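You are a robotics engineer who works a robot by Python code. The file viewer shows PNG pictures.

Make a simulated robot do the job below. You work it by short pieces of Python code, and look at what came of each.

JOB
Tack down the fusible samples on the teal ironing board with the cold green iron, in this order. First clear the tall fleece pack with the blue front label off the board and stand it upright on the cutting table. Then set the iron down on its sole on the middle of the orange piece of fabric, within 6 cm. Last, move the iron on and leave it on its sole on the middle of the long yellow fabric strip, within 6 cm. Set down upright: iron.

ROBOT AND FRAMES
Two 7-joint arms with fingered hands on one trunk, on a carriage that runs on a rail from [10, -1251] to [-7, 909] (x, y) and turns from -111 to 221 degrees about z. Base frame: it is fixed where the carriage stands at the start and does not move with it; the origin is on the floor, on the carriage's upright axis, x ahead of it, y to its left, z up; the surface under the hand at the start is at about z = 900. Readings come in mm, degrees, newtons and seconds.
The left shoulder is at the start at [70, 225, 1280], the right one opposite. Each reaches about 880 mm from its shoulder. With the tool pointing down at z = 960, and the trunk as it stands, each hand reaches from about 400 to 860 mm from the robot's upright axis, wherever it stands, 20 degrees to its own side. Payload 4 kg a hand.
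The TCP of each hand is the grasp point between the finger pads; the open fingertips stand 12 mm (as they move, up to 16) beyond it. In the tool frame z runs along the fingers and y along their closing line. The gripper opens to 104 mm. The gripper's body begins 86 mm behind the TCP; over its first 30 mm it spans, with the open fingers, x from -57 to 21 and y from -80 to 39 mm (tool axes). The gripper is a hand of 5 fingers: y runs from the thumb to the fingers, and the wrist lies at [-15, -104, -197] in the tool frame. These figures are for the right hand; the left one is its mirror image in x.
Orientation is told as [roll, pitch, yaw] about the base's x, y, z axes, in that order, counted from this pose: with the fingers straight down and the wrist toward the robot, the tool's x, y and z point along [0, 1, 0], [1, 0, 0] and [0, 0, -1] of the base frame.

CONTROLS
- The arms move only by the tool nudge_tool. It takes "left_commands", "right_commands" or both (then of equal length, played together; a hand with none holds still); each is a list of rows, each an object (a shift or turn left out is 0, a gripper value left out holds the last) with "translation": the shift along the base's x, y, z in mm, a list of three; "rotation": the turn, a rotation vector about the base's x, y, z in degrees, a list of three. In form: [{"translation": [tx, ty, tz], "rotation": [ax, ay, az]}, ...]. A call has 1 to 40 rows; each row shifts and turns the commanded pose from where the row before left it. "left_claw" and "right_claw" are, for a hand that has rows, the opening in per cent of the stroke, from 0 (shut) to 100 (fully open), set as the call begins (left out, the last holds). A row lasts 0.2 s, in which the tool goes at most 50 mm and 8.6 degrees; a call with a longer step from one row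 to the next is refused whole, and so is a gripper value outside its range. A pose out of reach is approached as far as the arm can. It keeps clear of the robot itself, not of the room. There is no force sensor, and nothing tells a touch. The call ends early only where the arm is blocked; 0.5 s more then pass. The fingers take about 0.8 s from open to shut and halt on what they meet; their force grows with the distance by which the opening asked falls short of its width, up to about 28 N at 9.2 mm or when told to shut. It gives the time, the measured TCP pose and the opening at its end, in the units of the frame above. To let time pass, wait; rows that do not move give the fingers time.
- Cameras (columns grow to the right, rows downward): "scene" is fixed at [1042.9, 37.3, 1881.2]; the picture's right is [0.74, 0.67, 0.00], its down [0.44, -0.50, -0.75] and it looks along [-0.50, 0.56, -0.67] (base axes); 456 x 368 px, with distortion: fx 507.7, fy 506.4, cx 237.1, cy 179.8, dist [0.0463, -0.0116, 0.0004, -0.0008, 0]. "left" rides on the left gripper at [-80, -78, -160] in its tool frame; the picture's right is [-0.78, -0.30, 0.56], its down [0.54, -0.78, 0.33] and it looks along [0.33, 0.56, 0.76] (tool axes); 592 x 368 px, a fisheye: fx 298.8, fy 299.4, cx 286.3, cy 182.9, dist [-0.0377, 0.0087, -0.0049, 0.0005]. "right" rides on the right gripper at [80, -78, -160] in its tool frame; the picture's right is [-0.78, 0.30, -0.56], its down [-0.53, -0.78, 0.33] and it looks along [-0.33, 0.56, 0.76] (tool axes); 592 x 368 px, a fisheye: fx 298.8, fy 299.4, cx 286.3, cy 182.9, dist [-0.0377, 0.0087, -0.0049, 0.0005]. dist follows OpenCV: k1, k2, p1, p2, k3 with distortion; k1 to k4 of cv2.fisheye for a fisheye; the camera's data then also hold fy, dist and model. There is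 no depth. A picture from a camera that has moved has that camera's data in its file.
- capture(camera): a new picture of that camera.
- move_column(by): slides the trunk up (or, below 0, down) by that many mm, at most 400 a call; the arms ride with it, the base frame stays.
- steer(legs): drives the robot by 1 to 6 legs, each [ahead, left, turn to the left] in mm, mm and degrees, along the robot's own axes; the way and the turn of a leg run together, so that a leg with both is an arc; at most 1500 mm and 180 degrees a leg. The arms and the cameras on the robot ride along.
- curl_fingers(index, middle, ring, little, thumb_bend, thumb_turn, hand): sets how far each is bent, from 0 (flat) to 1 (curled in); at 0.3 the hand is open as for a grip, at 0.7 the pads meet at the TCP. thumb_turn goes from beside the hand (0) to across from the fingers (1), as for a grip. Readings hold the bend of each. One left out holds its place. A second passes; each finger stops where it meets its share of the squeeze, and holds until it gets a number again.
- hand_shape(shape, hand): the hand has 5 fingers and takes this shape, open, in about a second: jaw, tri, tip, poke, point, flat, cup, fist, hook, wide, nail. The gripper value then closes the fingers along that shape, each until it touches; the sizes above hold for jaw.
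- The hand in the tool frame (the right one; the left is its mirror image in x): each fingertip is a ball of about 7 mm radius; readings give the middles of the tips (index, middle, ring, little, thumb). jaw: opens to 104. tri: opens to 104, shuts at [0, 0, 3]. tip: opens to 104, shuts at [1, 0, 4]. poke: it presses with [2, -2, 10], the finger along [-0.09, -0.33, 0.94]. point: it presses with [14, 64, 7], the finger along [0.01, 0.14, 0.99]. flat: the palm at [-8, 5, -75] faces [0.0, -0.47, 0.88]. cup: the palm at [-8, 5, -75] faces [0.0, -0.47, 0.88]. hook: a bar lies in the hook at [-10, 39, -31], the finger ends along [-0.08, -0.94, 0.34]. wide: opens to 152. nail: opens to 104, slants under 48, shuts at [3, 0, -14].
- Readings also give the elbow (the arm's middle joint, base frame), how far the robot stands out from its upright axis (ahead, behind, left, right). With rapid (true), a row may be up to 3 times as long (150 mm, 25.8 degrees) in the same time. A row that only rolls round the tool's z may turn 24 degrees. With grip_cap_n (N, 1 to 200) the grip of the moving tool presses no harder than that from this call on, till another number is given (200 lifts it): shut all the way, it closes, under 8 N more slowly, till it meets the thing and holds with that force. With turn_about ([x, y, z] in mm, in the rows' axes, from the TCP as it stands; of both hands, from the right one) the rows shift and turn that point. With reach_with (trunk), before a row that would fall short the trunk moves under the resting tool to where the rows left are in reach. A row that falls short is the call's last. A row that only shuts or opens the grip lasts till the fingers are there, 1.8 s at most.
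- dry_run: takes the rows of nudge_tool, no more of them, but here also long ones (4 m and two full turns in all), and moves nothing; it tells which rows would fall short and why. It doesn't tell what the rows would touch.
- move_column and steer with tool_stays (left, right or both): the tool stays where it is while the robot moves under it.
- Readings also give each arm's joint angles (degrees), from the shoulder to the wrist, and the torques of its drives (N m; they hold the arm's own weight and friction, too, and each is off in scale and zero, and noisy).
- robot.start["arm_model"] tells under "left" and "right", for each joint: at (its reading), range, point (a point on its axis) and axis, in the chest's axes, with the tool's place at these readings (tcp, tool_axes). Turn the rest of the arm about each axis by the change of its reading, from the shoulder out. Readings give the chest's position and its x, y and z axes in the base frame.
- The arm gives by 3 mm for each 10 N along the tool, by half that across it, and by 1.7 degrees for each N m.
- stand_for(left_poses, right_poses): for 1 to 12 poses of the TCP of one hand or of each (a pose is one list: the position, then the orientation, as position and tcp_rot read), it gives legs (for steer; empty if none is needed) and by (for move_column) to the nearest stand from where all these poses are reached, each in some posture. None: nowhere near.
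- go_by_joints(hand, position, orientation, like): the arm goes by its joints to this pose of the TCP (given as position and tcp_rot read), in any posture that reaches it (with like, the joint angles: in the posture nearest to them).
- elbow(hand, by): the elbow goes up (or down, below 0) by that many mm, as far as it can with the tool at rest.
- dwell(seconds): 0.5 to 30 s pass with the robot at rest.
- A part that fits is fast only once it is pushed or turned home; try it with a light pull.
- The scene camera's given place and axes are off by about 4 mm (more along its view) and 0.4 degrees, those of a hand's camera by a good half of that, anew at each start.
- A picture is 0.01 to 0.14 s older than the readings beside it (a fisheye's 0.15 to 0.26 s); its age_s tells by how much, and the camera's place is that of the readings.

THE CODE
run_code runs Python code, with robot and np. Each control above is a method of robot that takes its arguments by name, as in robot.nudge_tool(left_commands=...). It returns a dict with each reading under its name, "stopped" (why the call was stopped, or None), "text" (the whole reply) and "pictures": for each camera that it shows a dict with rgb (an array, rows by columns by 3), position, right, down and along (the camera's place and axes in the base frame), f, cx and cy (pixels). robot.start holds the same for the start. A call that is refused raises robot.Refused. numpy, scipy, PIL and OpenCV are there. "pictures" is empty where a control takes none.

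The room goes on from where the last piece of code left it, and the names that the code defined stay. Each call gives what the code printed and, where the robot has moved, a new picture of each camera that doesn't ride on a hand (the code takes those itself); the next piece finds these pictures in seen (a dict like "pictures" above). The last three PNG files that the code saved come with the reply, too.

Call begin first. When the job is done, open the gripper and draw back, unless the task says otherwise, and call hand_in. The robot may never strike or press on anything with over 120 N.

Request:
begin()

```text
The code runs in /workdir/runs/start0.
clock: 0.0
left_position: [378.8, 496.7, 1221.8]
left_tcp_rot: [0.0, -0.1, 0.0]
left_finger_gap: 103.7
left_shape: jaw
left_bend: [0.3, 0.3, 0.3, 0.3, 0.3, 0.97]
left_fingertips: [[-6.0, 57.5, 2.9], [10.9, 58.8, 4.7], [27.9, 60.6, 0.0], [42.0, 57.9, -19.3], [0.2, -59.4, 1.5]]
left_joint angles: [-16.9, 71.7, 60.5, 117.1, 82.7, -99.4, 11.0]
left_joint torques: [5.34, 12.85, 4.41, 0.24, -0.2, 0.74, 0.04]
left_elbow: [50.0, 554.1, 1192.6]
right_position: [520.3, 24.9, 1304.3]
right_tcp_rot: [0.0, 0.0, 0.0]
right_finger_gap: 103.7
right_shape: jaw
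right_bend: [0.3, 0.3, 0.3, 0.3, 0.3, 0.97]
right_fingertips: [[6.2, 57.4, 2.8], [-10.5, 59.3, 3.9], [-28.5, 59.4, -0.1], [-43.0, 56.6, -19.0], [0.1, -59.1, 2.2]]
right_joint angles: [113.2, 15.4, -78.7, 95.7, -102.6, 98.7, -101.9]
right_joint torques: [17.01, 2.19, 5.58, -1.35, -0.88, -0.21, 0.1]
right_elbow: [376.6, -295.9, 1415.5]
trunk travel left (down, up): [-775.0, 165.0]
robot x, y, heading: [-1.5, 3.2, -0.0]
stands out: [596.0, 228.0, 1130.0, 1472.0]
chest position: [-0.7, -0.1, 1279.4]
chest axes: [[1.0, 0.0, 0.0], [0.0, 1.0, 0.0], [0.0, 0.0, 1.0]]
at 0 s; pictures: scene
```

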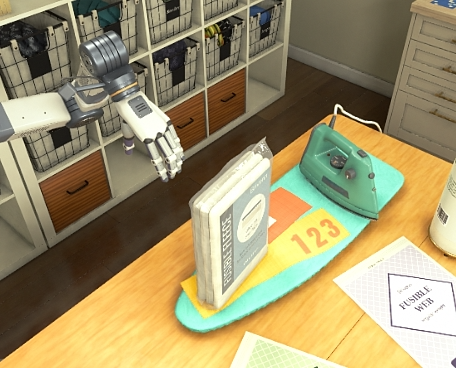

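```python
from PIL import Image
import cv2
print(robot.start.keys())
print(robot.start['arm_model'])
def save(p,name,s=2):
    im=Image.fromarray(p['rgb']); im=im.resize((im.width*s,im.height*s),Image.LANCZOS); im.save(name)
P={}
for c in ['scene','left','right']:
    r=robot.capture(camera=c); P[c]=r['pictures'][c]
    print(c,{k:v for k,v in P[c].items() if k!='rgb'})
save(P['scene'],'scene.png',3); save(P['left'],'left.png');save(P['right'],'right.png')
```

```text
dict_keys(['stopped', 'text', 'clock', 'left_position', 'left_tcp_rot', 'left_finger_gap', 'left_shape', 'left_bend', 'left_fingertips', 'left_joint angles', 'left_joint torques', 'left_elbow', 'right_position', 'right_tcp_rot', 'right_finger_gap', 'right_shape', 'right_bend', 'right_fingertips', 'right_joint angles', 'right_joint torques', 'right_elbow', 'trunk travel left (down, up)', 'robot x, y, heading', 'stands out', 'chest position', 'chest axes', 'pictures', 'arm_model'])
{'left': {'at': [-16.92, 71.66, 60.45, 117.1, 82.74, -99.35, 11.01], 'range': [[-66.0, 170.0], [-23.0, 147.0], [-147.0, 147.0], [2.0, 144.0], [-164.0, 164.0], [-115.0, 115.0], [-172.0, 172.0]], 'point': [[70.0, 155.0, 0.0], [70.0, 225.0, 0.0], [60.6, 321.8, -30.7], [53.1, 553.2, -89.4], [127.1, 553.3, -15.9], [274.1, 512.2, 139.2], [307.2, 512.2, 95.3]], 'axis': [[0.0, -1.0, 0.0], [0.9567, 0.0, -0.291], [0.0915, -0.9492, 0.301], [0.6961, -0.1552, -0.701], [-0.6756, 0.1887, -0.7127], [-0.153, -0.9815, -0.1149], [-0.6018, 0.0003, 0.7986]], 'slides': [False, False, False, False, False, False, False], 'tcp': [378.6, 497.1, -58.1], 'tool_axes': [[0.0005, 1.0, 0.0], [1.0, -0.0005, 0.0], [0.0, 0.0, -1.0]]}, 'right': {'at': [113.22, 15.35, -78.68, 95.68, -102.6, 98.68, -101.95], 'range': [[-66.0, 170.0], [-23.0, 147.0], [-147.0, 147.0], [2.0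, 144.0], [-164.0, 164.0], [-115.0, 115.0], [-172.0, 172.0]], 'point': [[70.0, -155.0, 0.0], [70.0, -225.0, 0.0], [160.4, -252.0, 38.8], [374.5, -296.1, 135.0], [399.9, -200.5, 168.1], [415.7, 9.9, 221.1], [448.8, 9.9, 177.2]], 'axis': [[0.0, -1.0, 0.0], [0.3944, 0.0, -0.919], [0.8862, -0.2648, 0.3803], [-0.4345, -0.1894, 0.8806], [0.0727, 0.9671, 0.2438], [-0.7813, 0.2072, -0.5887], [0.6018, 0.0, -0.7987]], 'slides': [False, False, False, False, False, False, False], 'tcp': [520.1, 25.0, 23.9], 'tool_axes': [[0.0001, 1.0, 0.0001], [1.0, -0.0001, 0.0], [0.0, 0.0001, -1.0]]}}
scene {'position': array([1042.9,   37.3, 1881.2]), 'right': array([0.745 , 0.6671, 0.    ]), 'down': array([ 0.4445, -0.4964, -0.7456]), 'along': array([-0.4974,  0.5555, -0.6664]), 'f': 507.7, 'cx': 237.1, 'cy': 179.8, 'fy': 506.4, 'dist': array([ 0.0463, -0.0116,  0.0004, -0.0008,  0.    ]), 'model': 'radial', 'age_s': 0.092}
left {'position': array([ 301.1,  416.6, 1381.1]), 'right': array([-0.2968, -0.7759, -0.5567]), 'down': array([-0.7771,  0.5351, -0.3315]), 'along': array([ 0.5551,  0.3343, -0.7617]), 'f': 298.8, 'cx': 286.3, 'cy': 182.9, 'fy': 299.4, 'dist': array([-0.0377,  0.0087, -0.0049,  0.0005]), 'model': 'fisheye', 'age_s': 0.235}
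right {'position': array([ 441.5,  104.7, 1464.3]), 'right': array([ 0.2965, -0.7759,  0.5569]), 'down': array([-0.7773, -0.5349, -0.3313]), 'along': array([ 0.5549, -0.3346, -0.7617]), 'f': 298.8, 'cx': 286.3, 'cy': 182.9, 'fy': 299.4, 'dist': array([-0.0377,  0.0087, -0.0049,  0.0005]), 'model': 'fisheye', 'age_s': 0.212}
at 0 s; pictures: scene.png, left.png, right.png
```

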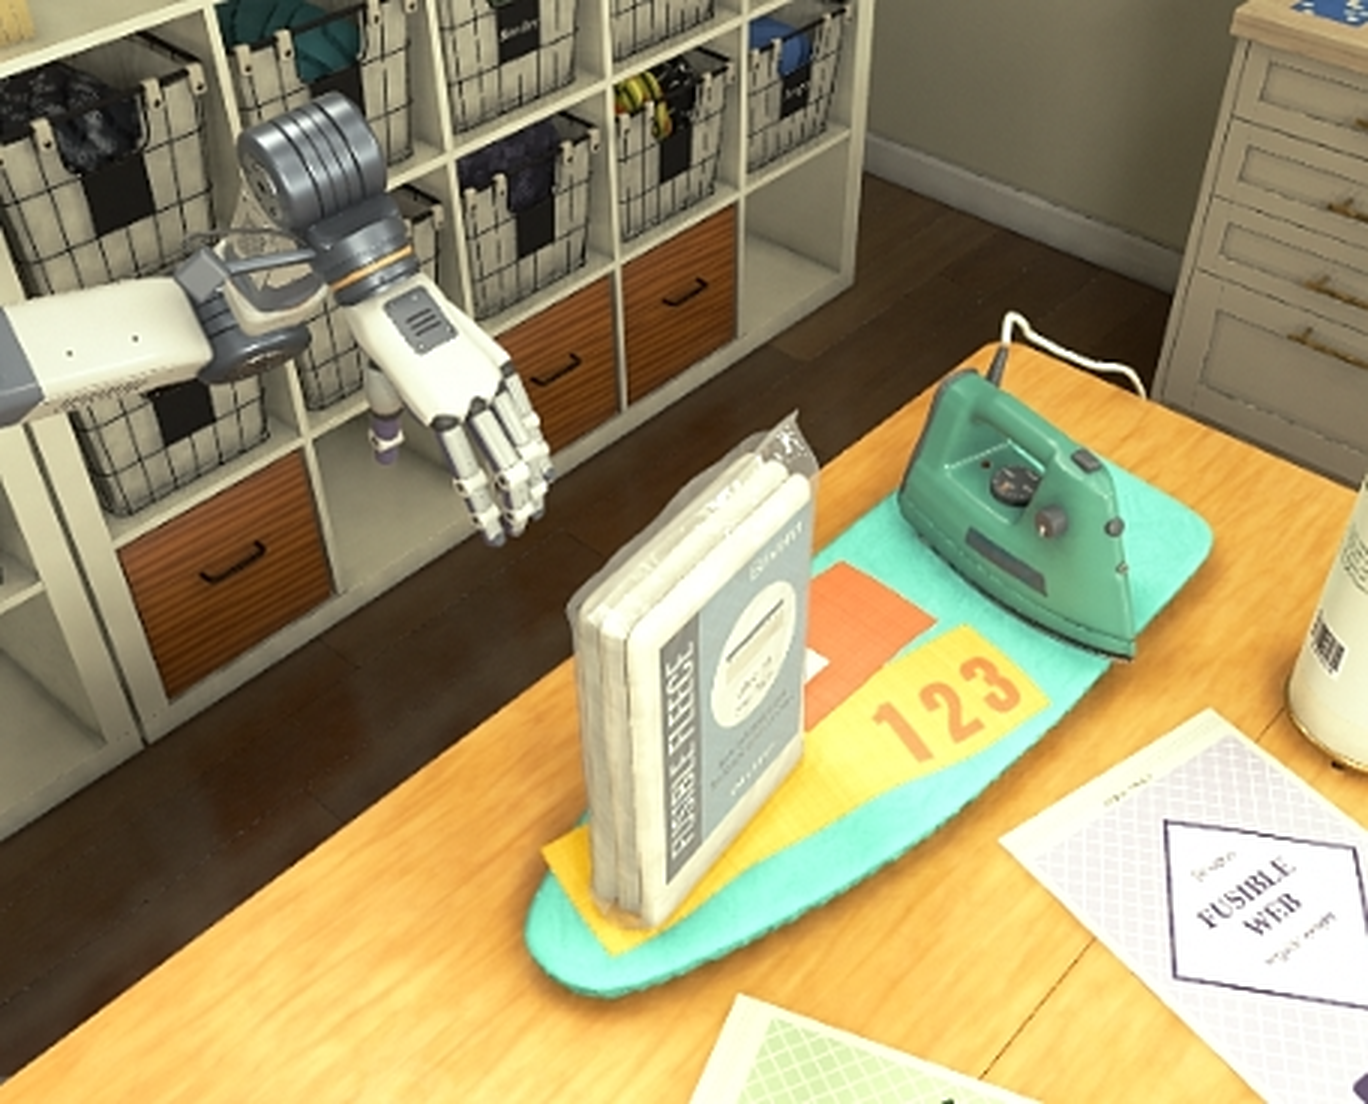

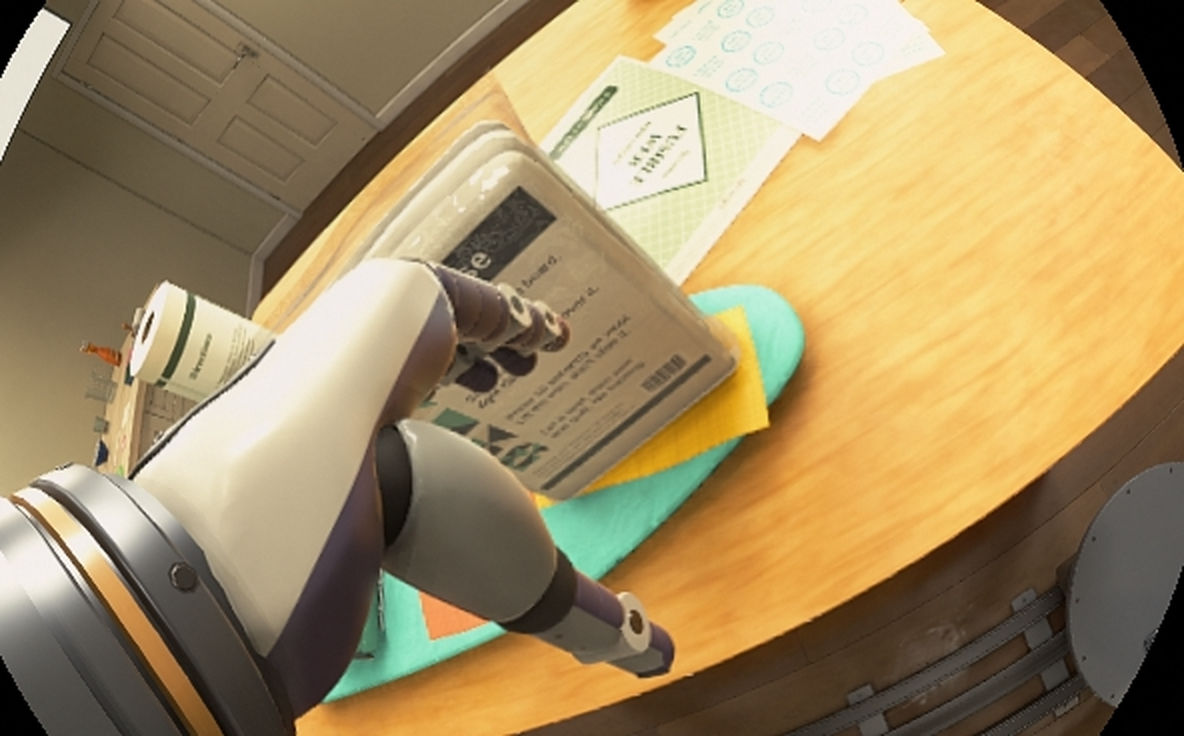

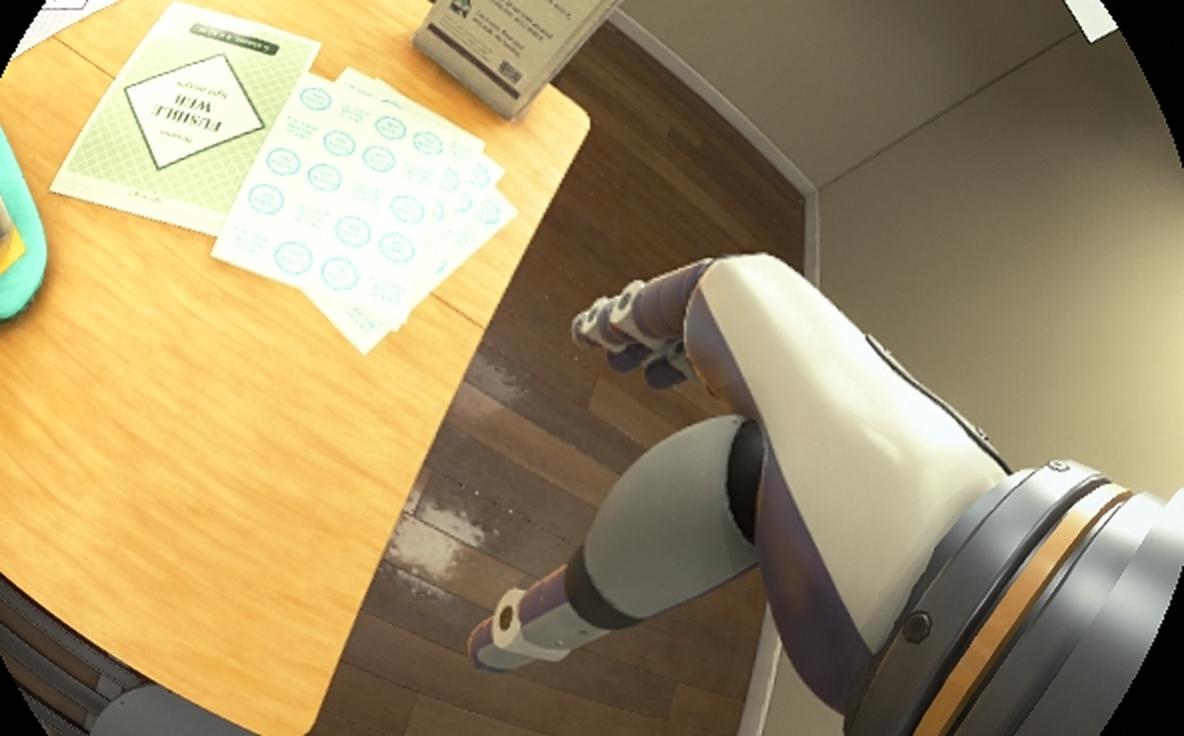

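```python
from scipy.spatial.transform import Rotation as Rot
def Kmat(p): return np.array([[p['f'],0,p['cx']],[0,p.get('fy',p['f']),p['cy']],[0,0,1.]])
def Rcam(p): return np.stack([p['right'],p['down'],p['along']],1)
def ray(p,u,v,s=1):
    u=(u+0.5)/s-0.5; v=(v+0.5)/s-0.5
    pt=np.array([[[u,v]]],float)
    if p['model']=='fisheye': n=cv2.fisheye.undistortPoints(pt,Kmat(p),np.array(p['dist'],float))[0,0]
    else: n=cv2.undistortPoints(pt,Kmat(p),np.array(p['dist'],float))[0,0]
    d=Rcam(p)@np.array([n[0],n[1],1.]); return d/np.linalg.norm(d)
def onz(p,u,v,z,s=1):
    d=ray(p,u,v,s); o=p['position']; return o+d*(z-o[2])/d[2]
def proj(p,X,s=1):
    X=np.atleast_2d(np.array(X,float)); c=(X-p['position'])@Rcam(p)
    k=np.array(p['dist'],float)
    if p['model']=='fisheye':
        r=np.hypot(c[:,0],c[:,1]); th=np.arctan2(r,c[:,2])
        td=th*(1+k[0]*th**2+k[1]*th**4+k[2]*th**6+k[3]*th**8)
        x=td*c[:,0]/np.maximum(r,1e-9); y=td*c[:,1]/np.maximum(r,1e-9)
        bad=th>1.5
    else:
        a=c[:,0]/c[:,2]; b=c[:,1]/c[:,2]; r2=a*a+b*b
        f=1+k[0]*r2+k[1]*r2**2+k[4]*r2**3
        x=a*f+2*k[2]*a*b+k[3]*(r2+2*a*a); y=b*f+k[2]*(r2+2*b*b)+2*k[3]*a*b
        bad=(c[:,2]<=0)|(r2>1.5)
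    uv=np.stack([x*p['f']+p['cx'],y*p['fy']+p['cy']],1); uv[bad]=-1000
    return (uv+0.5)*s-0.5
def tri(obs):
    A=np.zeros((3,3));b=np.zeros(3);L=[]
    for (p,u,v,s) in obs:
        d=ray(p,u,v,s);M=np.eye(3)-np.outer(d,d);A+=M;b+=M@p['position'];L.append((M,p['position']))
    X=np.linalg.solve(A,b); return X.round(1),[round(float(np.linalg.norm(M@(X-o))),1) for M,o in L]
def ortho(p,z,x0,x1,y0,y1,res=1.0,name=None,grid=100):
    # picture up = +x, picture left = +y
    xs=np.arange(x1,x0,-res); ys=np.arange(y1,y0,-res)
    XX,YY=np.meshgrid(xs,ys,indexing='ij')
    uv=proj(p,np.stack([XX.ravel(),YY.ravel(),np.full(XX.size,z)],1)).astype(np.float32)
    im=cv2.remap(p['rgb'],uv[:,0].reshape(XX.shape),uv[:,1].reshape(XX.shape),cv2.INTER_CUBIC)
    im=np.ascontiguousarray(im)
    if grid:
        ov=im.copy()
        for x in range(int(np.ceil(x0/grid)*grid),int(x1),grid):
            r=int((x1-x)/res); cv2.line(ov,(0,r),(im.shape[1],r),(0,0,255),1); cv2.putText(im,str(x),(2,r-2),0,0.45,(255,0,0),1);cv2.putText(ov,str(x),(2,r-2),0,0.45,(255,0,0),1)
        for y in range(int(np.ceil(y0/grid)*grid),int(y1),grid):
            c=int((y1-y)/res); cv2.line(ov,(c,0),(c,im.shape[0]),(0,0,255),1); cv2.putText(im,str(y),(c+2,12),0,0.45,(255,0,0),1);cv2.putText(ov,str(y),(c+2,12),0,0.45,(255,0,0),1)
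        im=cv2.addWeighted(im,0.65,ov,0.35,0)
    if name: Image.fromarray(im).save(name)
    return im
P0=dict(P)
# yellow corners
print(tri([(P['scene'],541,851,3),(P['left'],768,427,2)]))
print(tri([(P['scene'],617,955,3),(P['left'],742,306,2)]))
print('green sheet',tri([(P['scene'],738,995,3),(P['right'],51,189,2)]))
print('orange',tri([(P['scene'],842,561,3),(P['left'],430,640,2)]))
print('sheet',tri([(P['left'],820,141,2),(P['right'],212,255,2)]))
print('sheet',tri([(P['left'],618,55,2),(P['right'],174,2,2)]))
for c in P: ortho(P[c],900,200,1300,-200,1100,1.2,c+'_o.png')
```

```text
(array([472.1, 476.6, 929.2]), [2.2, 2.2])
(array([580.2, 446.7, 932.2]), [4.4, 4.4])
green sheet (array([654.6, 497.8, 900.1]), [1.9, 1.9])
orange (array([440. , 889.9, 927.2]), [1.0, 1.0])
sheet (array([705.3, 277.5, 905.5]), [0.5, 0.5])
sheet (array([ 752.1,  403.3, 1115.8]), [16.0, 16.0])
at 0 s; pictures: scene_o.png, left_o.png, right_o.png
```

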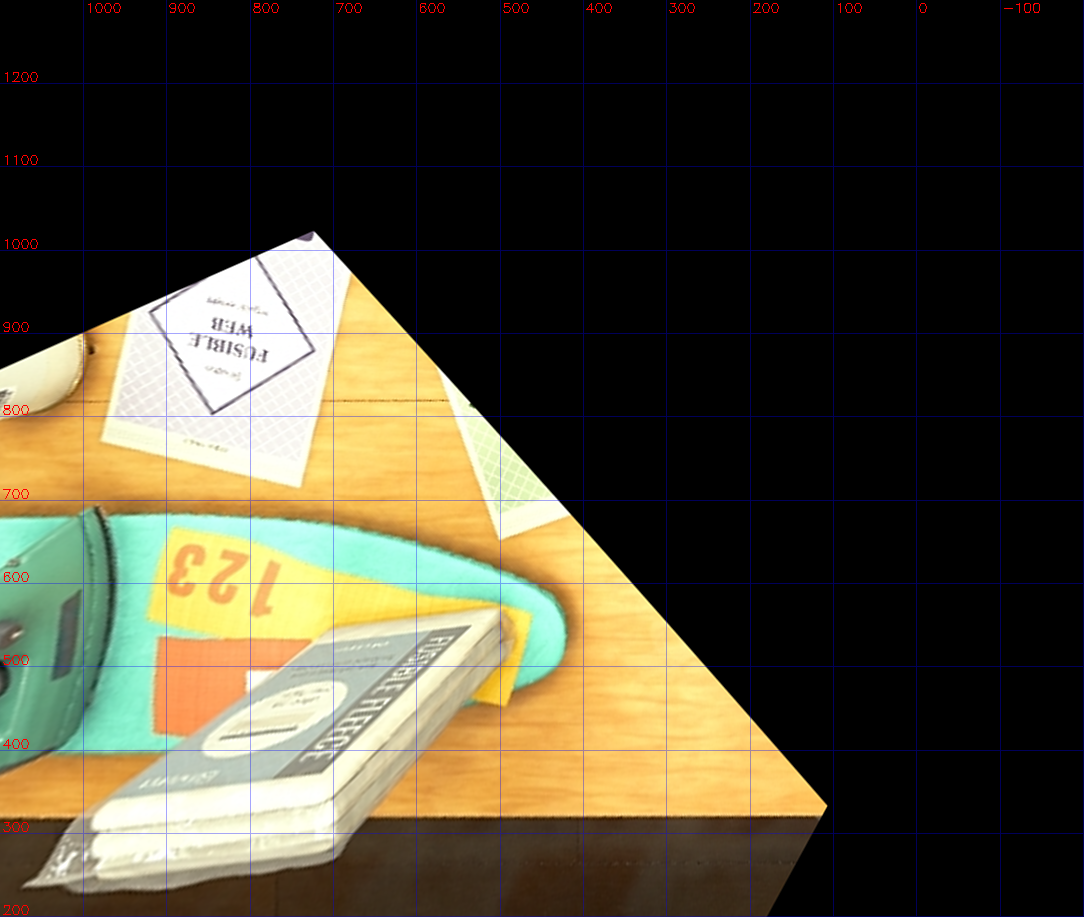

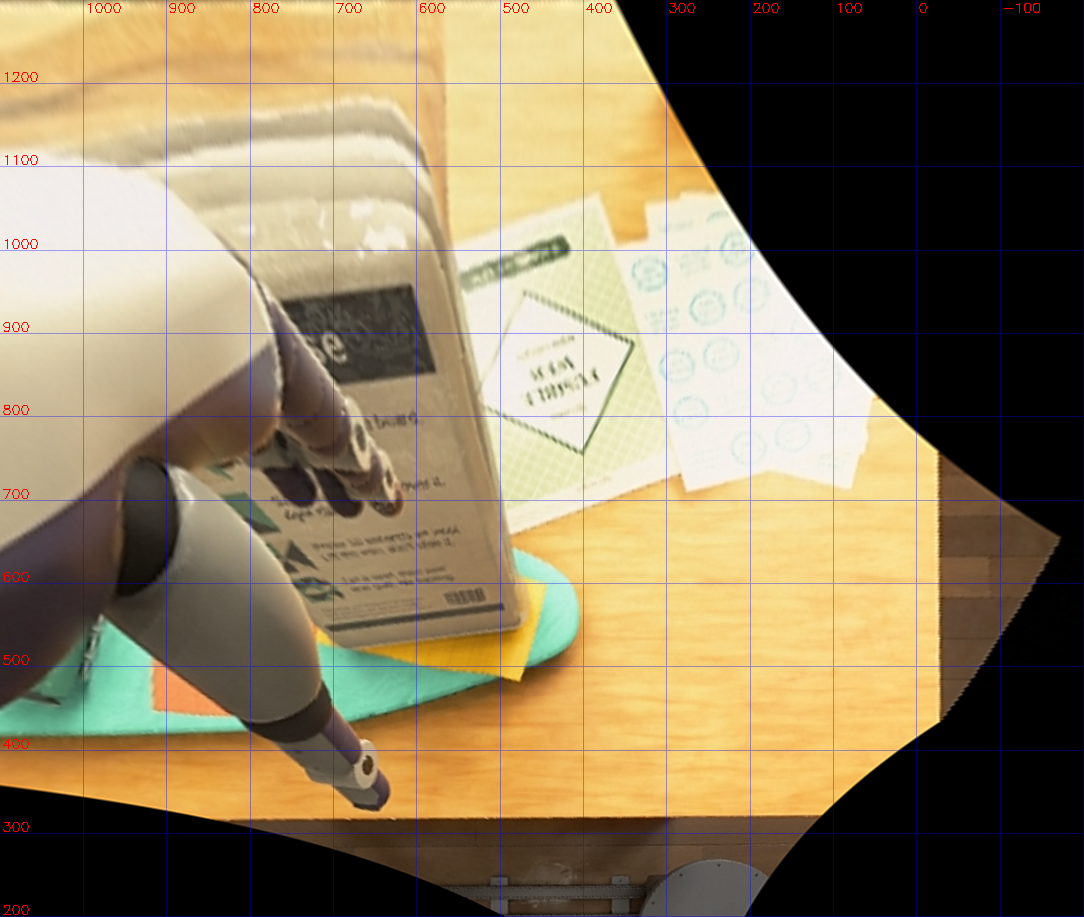

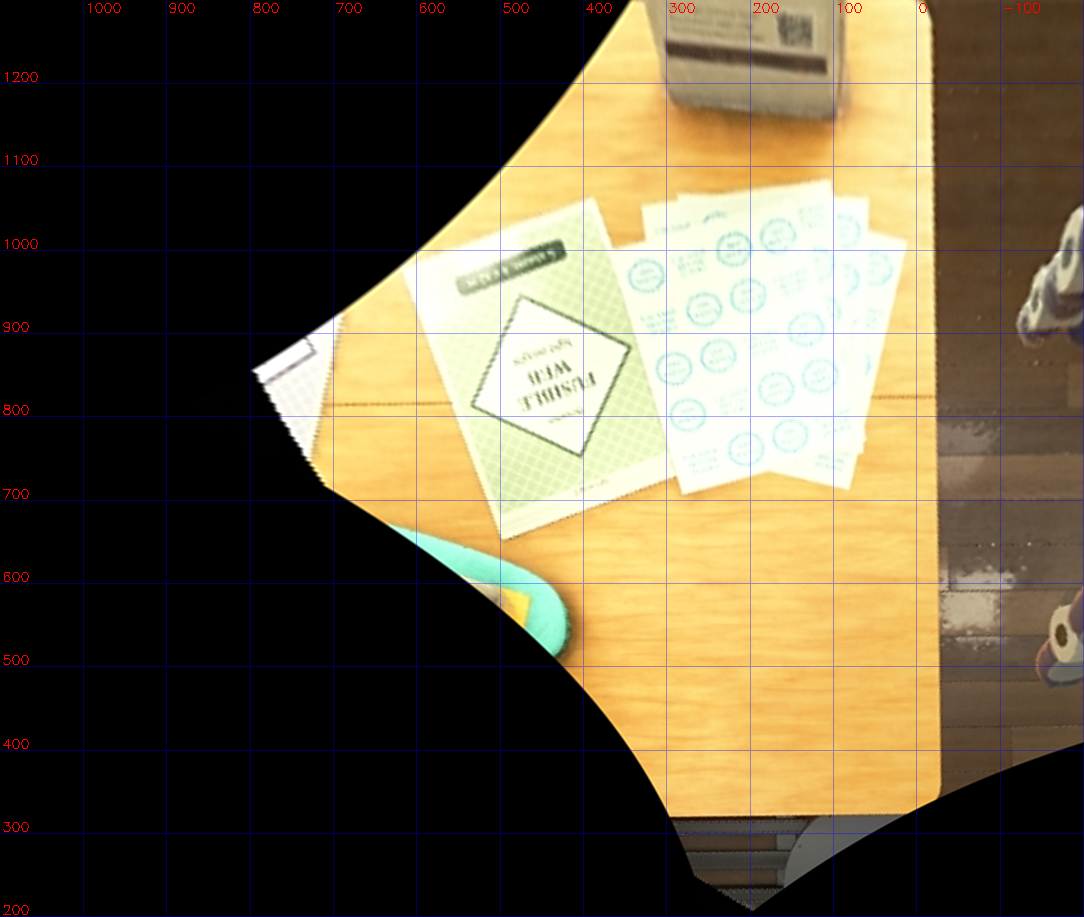

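```python
def crop(p,u0,v0,u1,v1,s,name,pts=None,lines=None):
    im=np.array(Image.fromarray(p['rgb'][v0:v1,u0:u1]).resize(((u1-u0)*s,(v1-v0)*s),Image.BICUBIC))
    if pts is not None:
        for q in proj(p,pts):
            cv2.circle(im,(int((q[0]-u0+0.5)*s),int((q[1]-v0+0.5)*s)),3,(255,0,0),-1)
    if lines is not None:
        for a,b in lines:
            a=np.array(a,float);b=np.array(b,float)
            q=proj(p,a+np.linspace(0,1,12)[:,None]*(b-a))
            if (q<-900).any(): continue
            q=((q-[u0,v0]+0.5)*s).astype(np.int32); cv2.polylines(im,[q],False,(255,0,255),1,cv2.LINE_AA)
    for u in range((u0//20+1)*20,u1,20):
        cv2.line(im,(int((u-u0+.5)*s),0),(int((u-u0+.5)*s),8),(255,0,0),1);cv2.putText(im,str(u),(int((u-u0+.5)*s)-12,20),0,0.4,(255,0,0),1)
    for v in range((v0//20+1)*20,v1,20):
        cv2.line(im,(0,int((v-v0+.5)*s)),(8,int((v-v0+.5)*s)),(255,0,0),1);cv2.putText(im,str(v),(10,int((v-v0+.5)*s)+4),0,0.4,(255,0,0),1)
    Image.fromarray(im).save(name)
S=P0['scene'];L=P0['left']
for u,v in [(655,927),(803,768),(598,908)]: print(onz(S,u,v,930,3).round())
for u,v in [(740,372),(560,502)]: print(onz(L,u,v,930,2).round())
print(tri([(S,590,615,3),(L,520,155,2)]))
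print(tri([(S,636,628,3),(L,490,122,2)]))
print(tri([(S,568,607,3),(L,495,72,2)]))
crop(S,165,120,300,330,5,'a.png'); crop(S,285,95,415,230,7,'b.png'); crop(L,150,20,410,280,4,'c.png')
```

```text
[584. 487. 930.]
[570. 674. 930.]
[542. 471. 930.]
[526. 473. 930.]
[510. 676. 930.]
(array([ 542.2,  478.7, 1221.9]), [5.4, 5.4])
(array([ 576.1,  484.4, 1228.5]), [5.7, 5.7])
(array([ 554. ,  455.8, 1257.7]), [1.0, 1.0])
at 0 s; pictures: a.png, b.png, c.png
```

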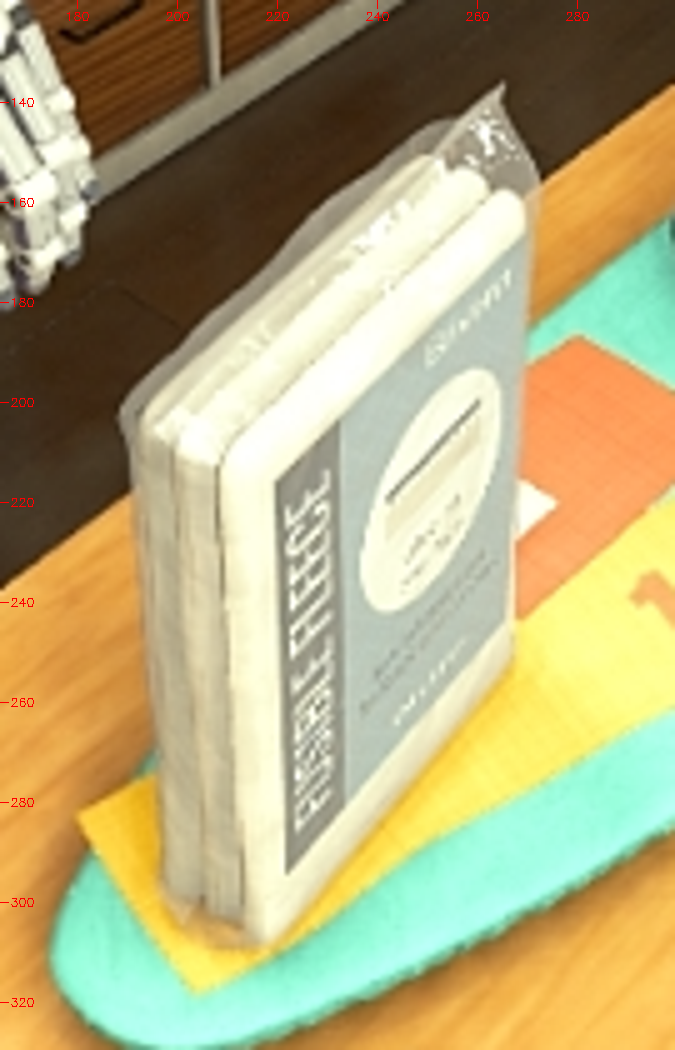

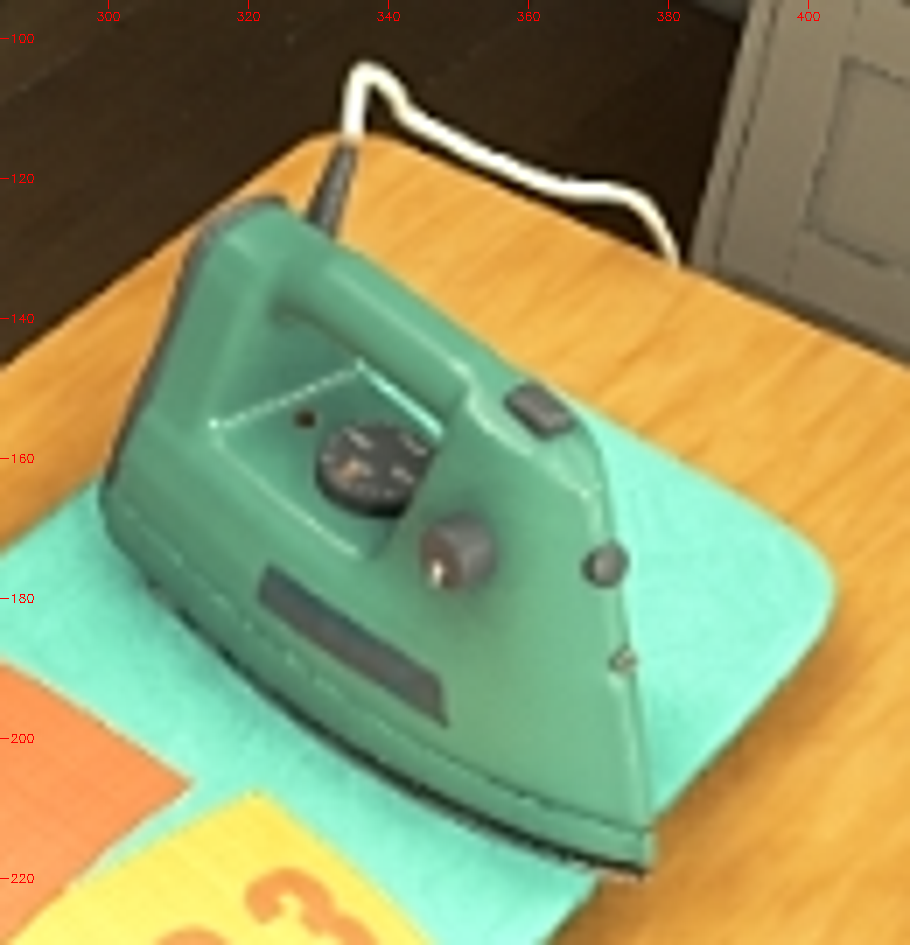

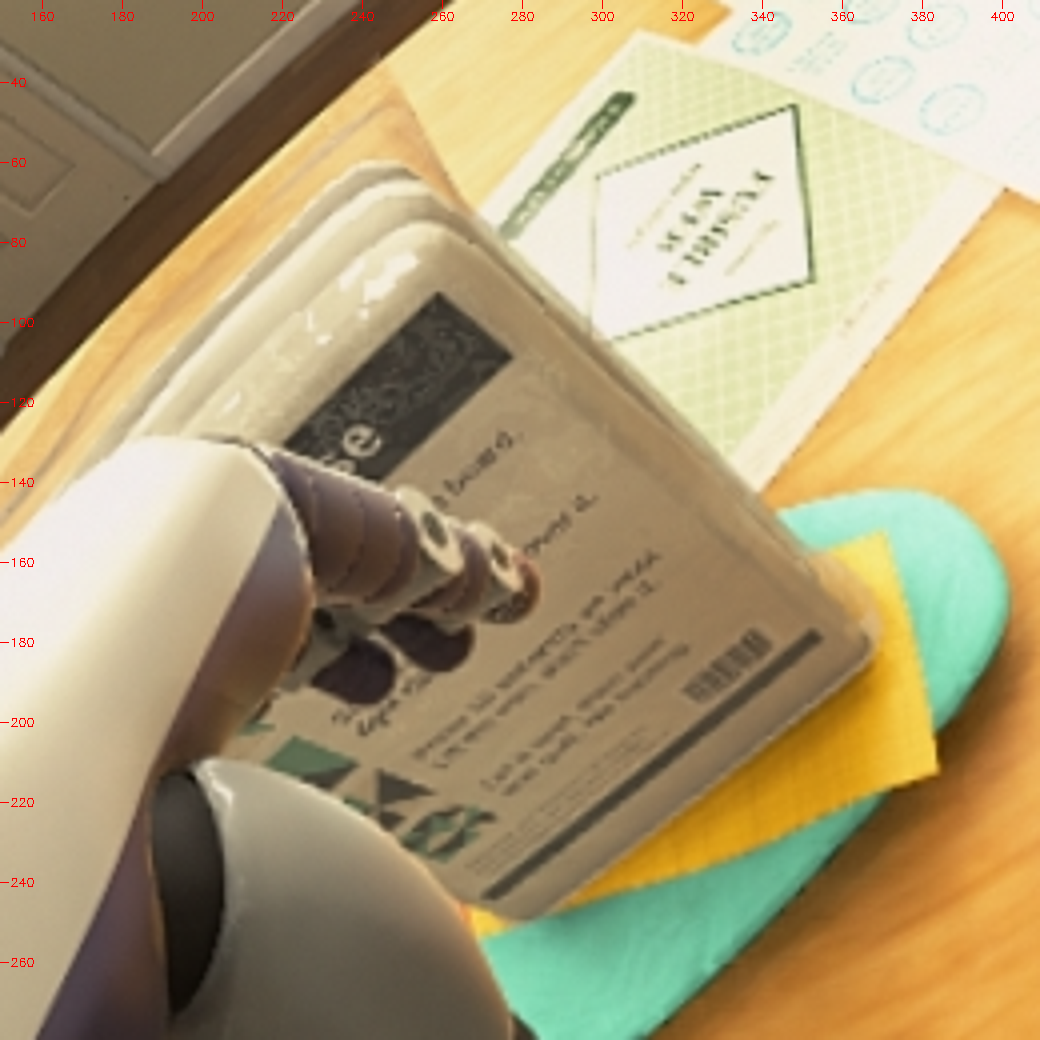

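```python
R0=np.array([[0,1,0],[1,0,0],[0,0,-1.]]).T
st=dict(robot.start)
def upd(r):
    global st
    for k,v in r.items():
        if k not in('pictures','text'): st[k]=v
    if r.get('stopped'): print('STOPPED',r['stopped'])
    return r
def Rof(rpy): return Rot.from_euler('xyz',rpy,degrees=True)
def show(h):
    print(h,st[h+'_position'],st[h+'_tcp_rot'],'gap',st[h+'_finger_gap'],'q',st[h+'_joint angles'],'el',st[h+'_elbow'])
def rows_to(h,pos=None,rpy=None,step=30,rstep=6,p0=None,r0=None):
    p0=np.array(st[h+'_position'] if p0 is None else p0,float); r0=Rof(st[h+'_tcp_rot'] if r0 is None else r0)
    d=(np.array(pos,float)-p0) if pos is not None else np.zeros(3)
    rv=(Rof(rpy)*r0.inv()).as_rotvec(degrees=True) if rpy is not None else np.zeros(3)
    n=int(max(1,np.ceil(np.linalg.norm(d)/step),np.ceil(np.linalg.norm(rv)/rstep)))
    return [{'translation':(d/n).tolist(),'rotation':(rv/n).tolist()} for _ in range(n)]
def go(h,pos=None,rpy=None,step=30,rstep=6,**kw):
    rows=rows_to(h,pos,rpy,step,rstep)
    while rows:
        r=upd(robot.nudge_tool(**{h+'_commands':rows[:40]},**kw)); rows=rows[40:]
        if r.get('stopped'): break
    show(h); return r
def dry(h,pos=None,rpy=None,**kw):
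    r=robot.dry_run(**{h+'_commands':rows_to(h,pos,rpy,45,8,**kw)}); print(r['text']); return r
def cap(c):
    r=robot.capture(camera=c); P[c]=r['pictures'][c]; return P[c]
r=upd(robot.move_column(by=120)); print(r['text'])
dry('right',[480,150,1330],[0,0,80])
```

```text
clock: 2.1
left_position: [379.6, 497.6, 1342.0]
left_tcp_rot: [0.0, 0.0, 0.0]
left_finger_gap: 103.7
left_shape: jaw
left_bend: [0.3, 0.3, 0.3, 0.3, 0.3, 0.97]
left_fingertips: [[-6.0, 57.5, 2.9], [10.9, 58.8, 4.7], [27.9, 60.6, 0.0], [42.0, 57.9, -19.3], [0.2, -59.4, 1.5]]
left_joint angles: [-16.8, 71.4, 60.2, 117.3, 82.5, -99.3, 11.0]
left_joint torques: [5.09, 12.83, 4.23, 0.56, -0.08, 0.69, 0.11]
left_elbow: [54.2, 553.4, 1311.0]
right_position: [521.5, 24.8, 1422.2]
right_tcp_rot: [0.0, 0.0, 0.0]
right_finger_gap: 103.7
right_shape: jaw
right_bend: [0.3, 0.3, 0.3, 0.3, 0.3, 0.97]
right_fingertips: [[6.2, 57.4, 2.8], [-10.5, 59.3, 3.9], [-28.5, 59.4, -0.1], [-43.0, 56.6, -19.0], [0.1, -59.1, 2.2]]
right_joint angles: [113.0, 15.4, -78.7, 95.8, -102.8, 98.6, -101.8]
right_joint torques: [17.72, 1.94, 6.2, -1.57, -0.78, -0.1, -0.04]
right_elbow: [376.0, -297.5, 1536.2]
trunk travel left (down, up): [-895.0, 45.0]
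robot x, y, heading: [-1.5, 3.2, -0.0]
stands out: [597.0, 228.0, 1130.0, 1472.0]
chest position: [1.1, -0.4, 1402.5]
chest axes: [[1.0, 0.0, -0.0003], [0.0, 1.0, -0.0001], [0.0003, 0.0001, 1.0]]
right hand would fall short: row 11 (row 11: joint 7 at its end (1 is at the shoulder); short by 11.0 mm and 5.0 degrees; another posture of the arm reaches the last pose; with reach_with the robot looks for a place from which the rows are in reach)
right fingertips at the last pose, as now bent (base frame): [[483.0, 209.0, 1328.0], [499.0, 207.0, 1327.0], [516.0, 204.0, 1331.0], [531.0, 199.0, 1350.0], [468.0, 92.0, 1329.0]]
at 2 s; pictures: scene
```

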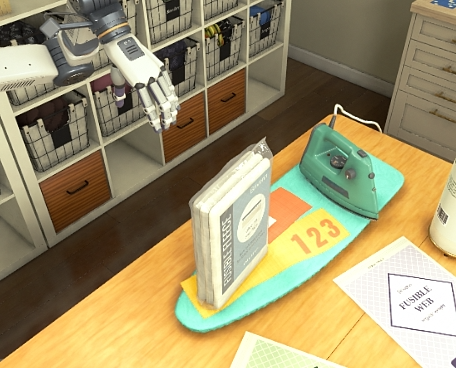

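```python
go('right',[520,100,1400],[0,0,60])
R1=cap('right'); L1=cap('left')
def box(cx,cy,yaw,t,w,z0,z1):
    R=Rot.from_euler('z',yaw,degrees=True).as_matrix()
    c=[np.array([cx,cy,0])+R@np.array([sx*t/2,sy*w/2,0]) for sx,sy in[(-1,-1),(1,-1),(1,1),(-1,1)]]
    E=[]
    for i in range(4):
        a,b=c[i],c[(i+1)%4]
        E+=[(a+[0,0,z0],b+[0,0,z0]),(a+[0,0,z1],b+[0,0,z1]),(a+[0,0,z0],a+[0,0,z1])]
    return E
E=box(548,577,4.5,58,200,930,1232)
crop(R1,0,0,592,368,2,'a.png',lines=E);crop(L1,0,0,592,368,2,'b.png',lines=E);crop(S,165,120,300,330,5,'c.png',lines=E)
```

```text
right [519.7, 100.6, 1400.2] [-0.1, 0.1, 60.3] gap 103.7 q [101.1, 12.5, -70.1, 86.1, -90.4, 77.3, -163.7] el [396.9, -280.4, 1476.1]
at 5 s; pictures: scene, a.png, b.png, c.png
```

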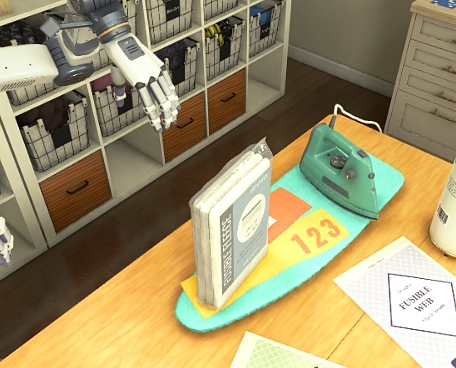

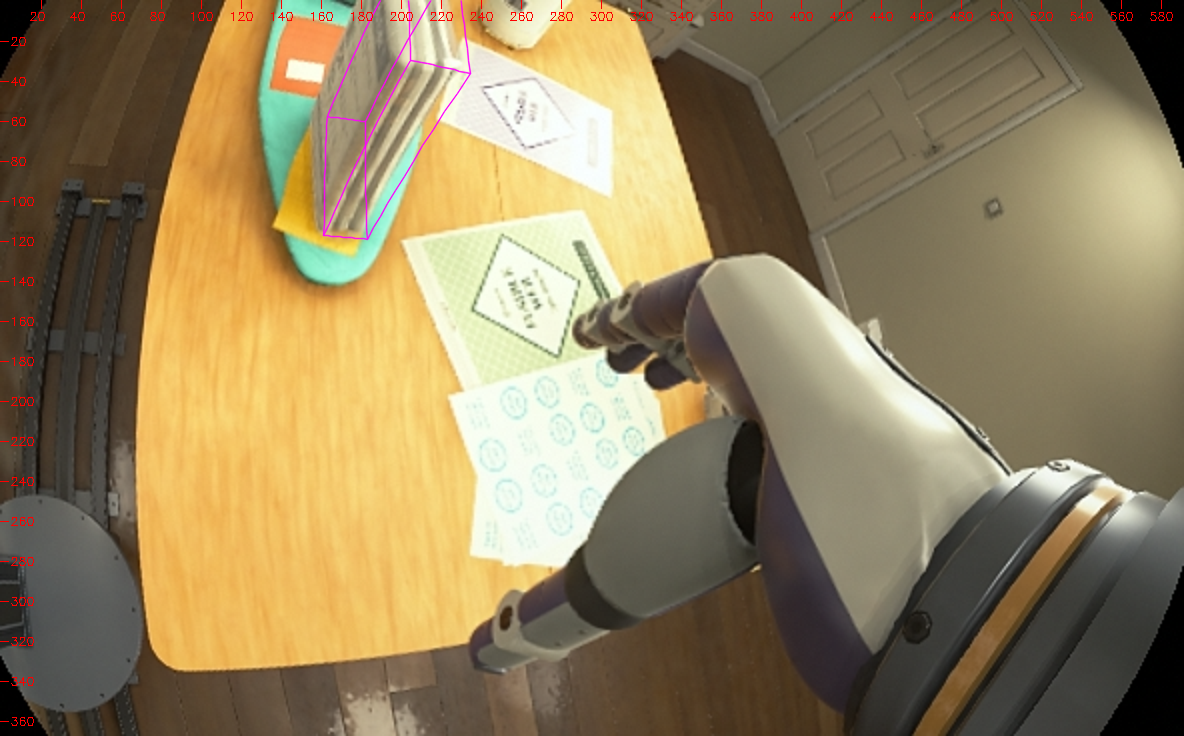

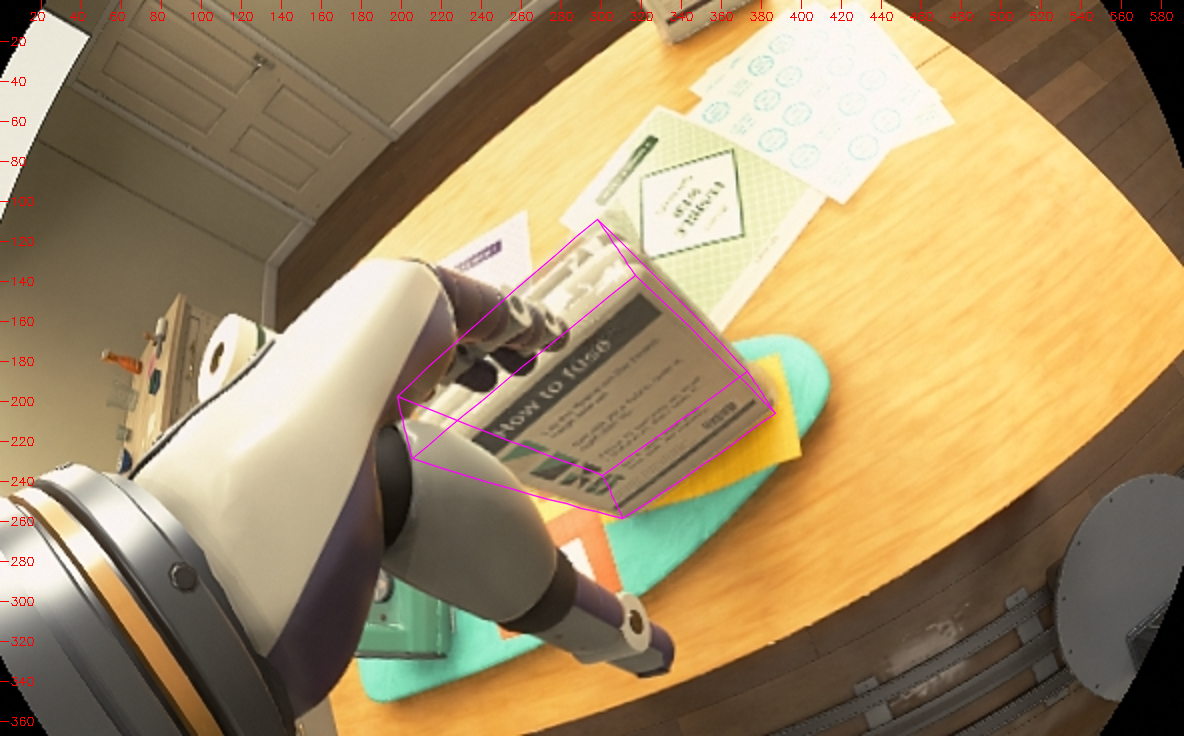

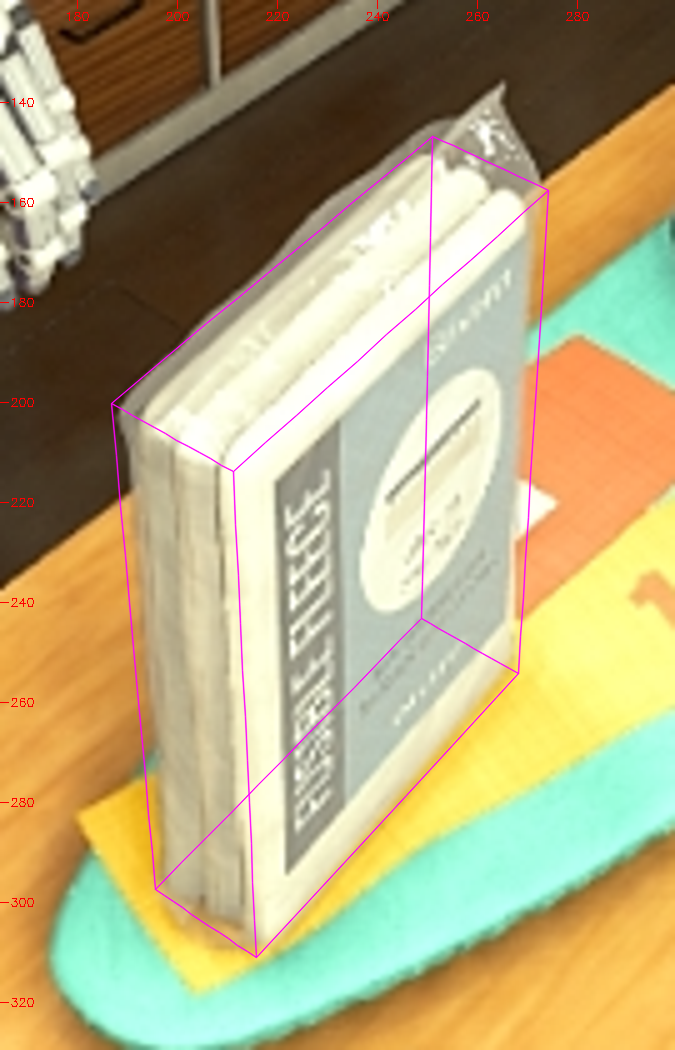

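```python
dry('right',[480,-150,1330],[0,0,65])
rows=rows_to('left',[548,577,1320],[0,0,5],45,8)+rows_to('left',[548,577,1195],[0,0,5],45,8,p0=[548,577,1320],r0=[0,0,5])+[{'translation':[0,0,40]}]+rows_to('left',[520,200,1235],None,45,8,p0=[548,577,1235])+[{'translation':[0,0,-35]}]*2
print(robot.dry_run(left_commands=rows)['text'])
```

```text
right hand would fall short: row 4, 5, 6 (row 4: joint 7 at its end (1 is at the shoulder); short by 8.0 mm and 0.0 degrees; another posture of the arm reaches the last pose; with reach_with the robot looks for a place from which the rows are in reach)
right fingertips at the last pose, as now bent (base frame): [[499.0, -96.0, 1329.0], [515.0, -102.0, 1328.0], [530.0, -109.0, 1332.0], [543.0, -118.0, 1351.0], [454.0, -204.0, 1330.0]]
every row is in reach
left fingertips at the last pose, as now bent (base frame): [[578.0, 198.0, 1162.0], [578.0, 215.0, 1161.0], [577.0, 232.0, 1165.0], [573.0, 246.0, 1184.0], [461.0, 193.0, 1163.0]]
at 5 s; pictures: scene
```

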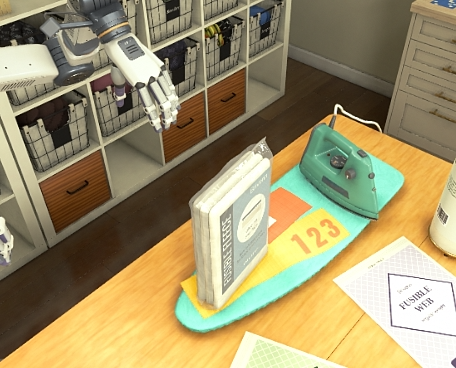

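```python
from scipy.optimize import least_squares
AM=robot.start['arm_model']
def fk(h,q,chest=None,cax=None):
    m=AM[h]; R=np.eye(3); t=np.zeros(3); pts=[];axs=[]
    for i in range(7):
        a=np.array(m['axis'][i]);a=a/np.linalg.norm(a);p=np.array(m['point'][i])
        pts.append(R@p+t);axs.append(R@a)
        Ri=Rot.from_rotvec(a*np.radians(q[i]-m['at'][i])).as_matrix()
        t=R@(p-Ri@p)+t; R=R@Ri
    pos=R@np.array(m['tcp'])+t; T=R@np.array(m['tool_axes']).T
    c=np.array(st['chest position'] if chest is None else chest,float); C=np.array(st['chest axes'] if cax is None else cax,float).T
    return C@pos+c, C@T, np.array(pts)@C.T+c, np.array(axs)@C.T
def toolR(rpy): return Rof(rpy).as_matrix()@R0
def rpy_of(T): return Rot.from_matrix(T@R0.T).as_euler('xyz',degrees=True)
def ik(h,pos,rpy,q0,chest=None,cax=None,w=0.02):
    lo,hi=np.array(AM[h]['range']).T; T=toolR(rpy); q0=np.clip(np.array(q0,float),lo+1,hi-1)
    def f(q):
        p,R,_,_=fk(h,q,chest,cax)
        return np.r_[p-pos,Rot.from_matrix(R@T.T).as_rotvec(degrees=True)*3,w*(q-q0)]
    s=least_squares(f,q0,bounds=(lo,hi)); return s.x,np.linalg.norm(s.fun[:6])
print(fk('right',st['right_joint angles'])[0],rpy_of(fk('right',st['right_joint angles'])[1]))
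dry('right',[470,-130,1200],[0,-30,55])
dry('right',[470,-130,1200],[20,-30,45])
dry('right',[470,-130,1250],[0,-20,40])
for q0 in [st['right_joint angles'],[-17,72,60,117,83,-99,11],[0,40,0,90,0,0,0]]:
    q,e=ik('right',[470,-130,1200],[0,-30,65],q0);print(q.round(),e,fk('right',q)[2][3].round())
```

```text
[ 520.53165212   99.86234509 1402.76037774] [-1.76830787e-02  1.90994810e-01  6.02720020e+01]
every row is in reach
right fingertips at the last pose, as now bent (base frame): [[494.0, -85.0, 1228.0], [509.0, -93.0, 1228.0], [522.0, -105.0, 1231.0], [528.0, -123.0, 1246.0], [440.0, -171.0, 1170.0]]
right hand would fall short: row 6, 7 (row 6: joint 7 at its end (1 is at the shoulder); short by 12.0 mm and 1.0 degrees; another posture of the arm reaches the last pose; with reach_with the robot looks for a place from which the rows are in reach)
right fingertips at the last pose, as now bent (base frame): [[501.0, -90.0, 1230.0], [515.0, -98.0, 1225.0], [528.0, -110.0, 1223.0], [537.0, -130.0, 1233.0], [433.0, -165.0, 1171.0]]
every row is in reach
right fingertips at the last pose, as now bent (base frame): [[508.0, -90.0, 1269.0], [520.0, -103.0, 1268.0], [530.0, -117.0, 1272.0], [533.0, -133.0, 1289.0], [427.0, -165.0, 1229.0]]
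[ 123.   61. -147.  123. -144.  -13. -132.] 0.07259976451161977 [ 226. -517. 1484.]
[ 15.  26.   0. 123.  78. -79. -33.] 0.009184337991793452 [ 168. -375. 1112.]
[ 33.  64. -39. 122. -81.  37. 148.] 0.08802685416002279 [ 172. -525. 1276.]
at 5 s; pictures: scene
```

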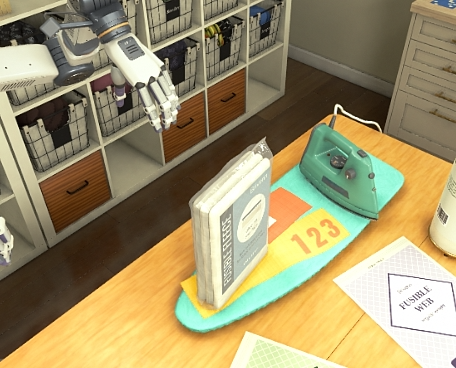

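```python
go('right',[470,-130,1200],[0,-30,55])
go('left',[548,575,1320],[0,0,5])
R2=cap('right'); L2=cap('left'); S2=cap('scene')
E=box(548,577,5,52,196,930,1232)
crop(R2,0,0,592,368,2,'a.png',lines=E);crop(L2,0,0,592,368,2,'b.png',lines=E);crop(S2,130,0,330,330,3,'c.png',lines=E)
```

```text
right [469.8, -132.3, 1201.6] [0.2, -30.3, 54.5] gap 103.7 q [76.5, 73.7, -92.6, 128.7, -109.4, 13.3, -172.8] el [181.1, -545.4, 1375.7]
left [548.0, 574.4, 1319.2] [0.1, 0.0, 4.6] gap 103.7 q [-30.7, 102.6, 37.7, 81.1, 97.4, -61.0, 4.0] el [127.9, 555.3, 1468.6]
at 9 s; pictures: scene, a.png, b.png, c.png
```

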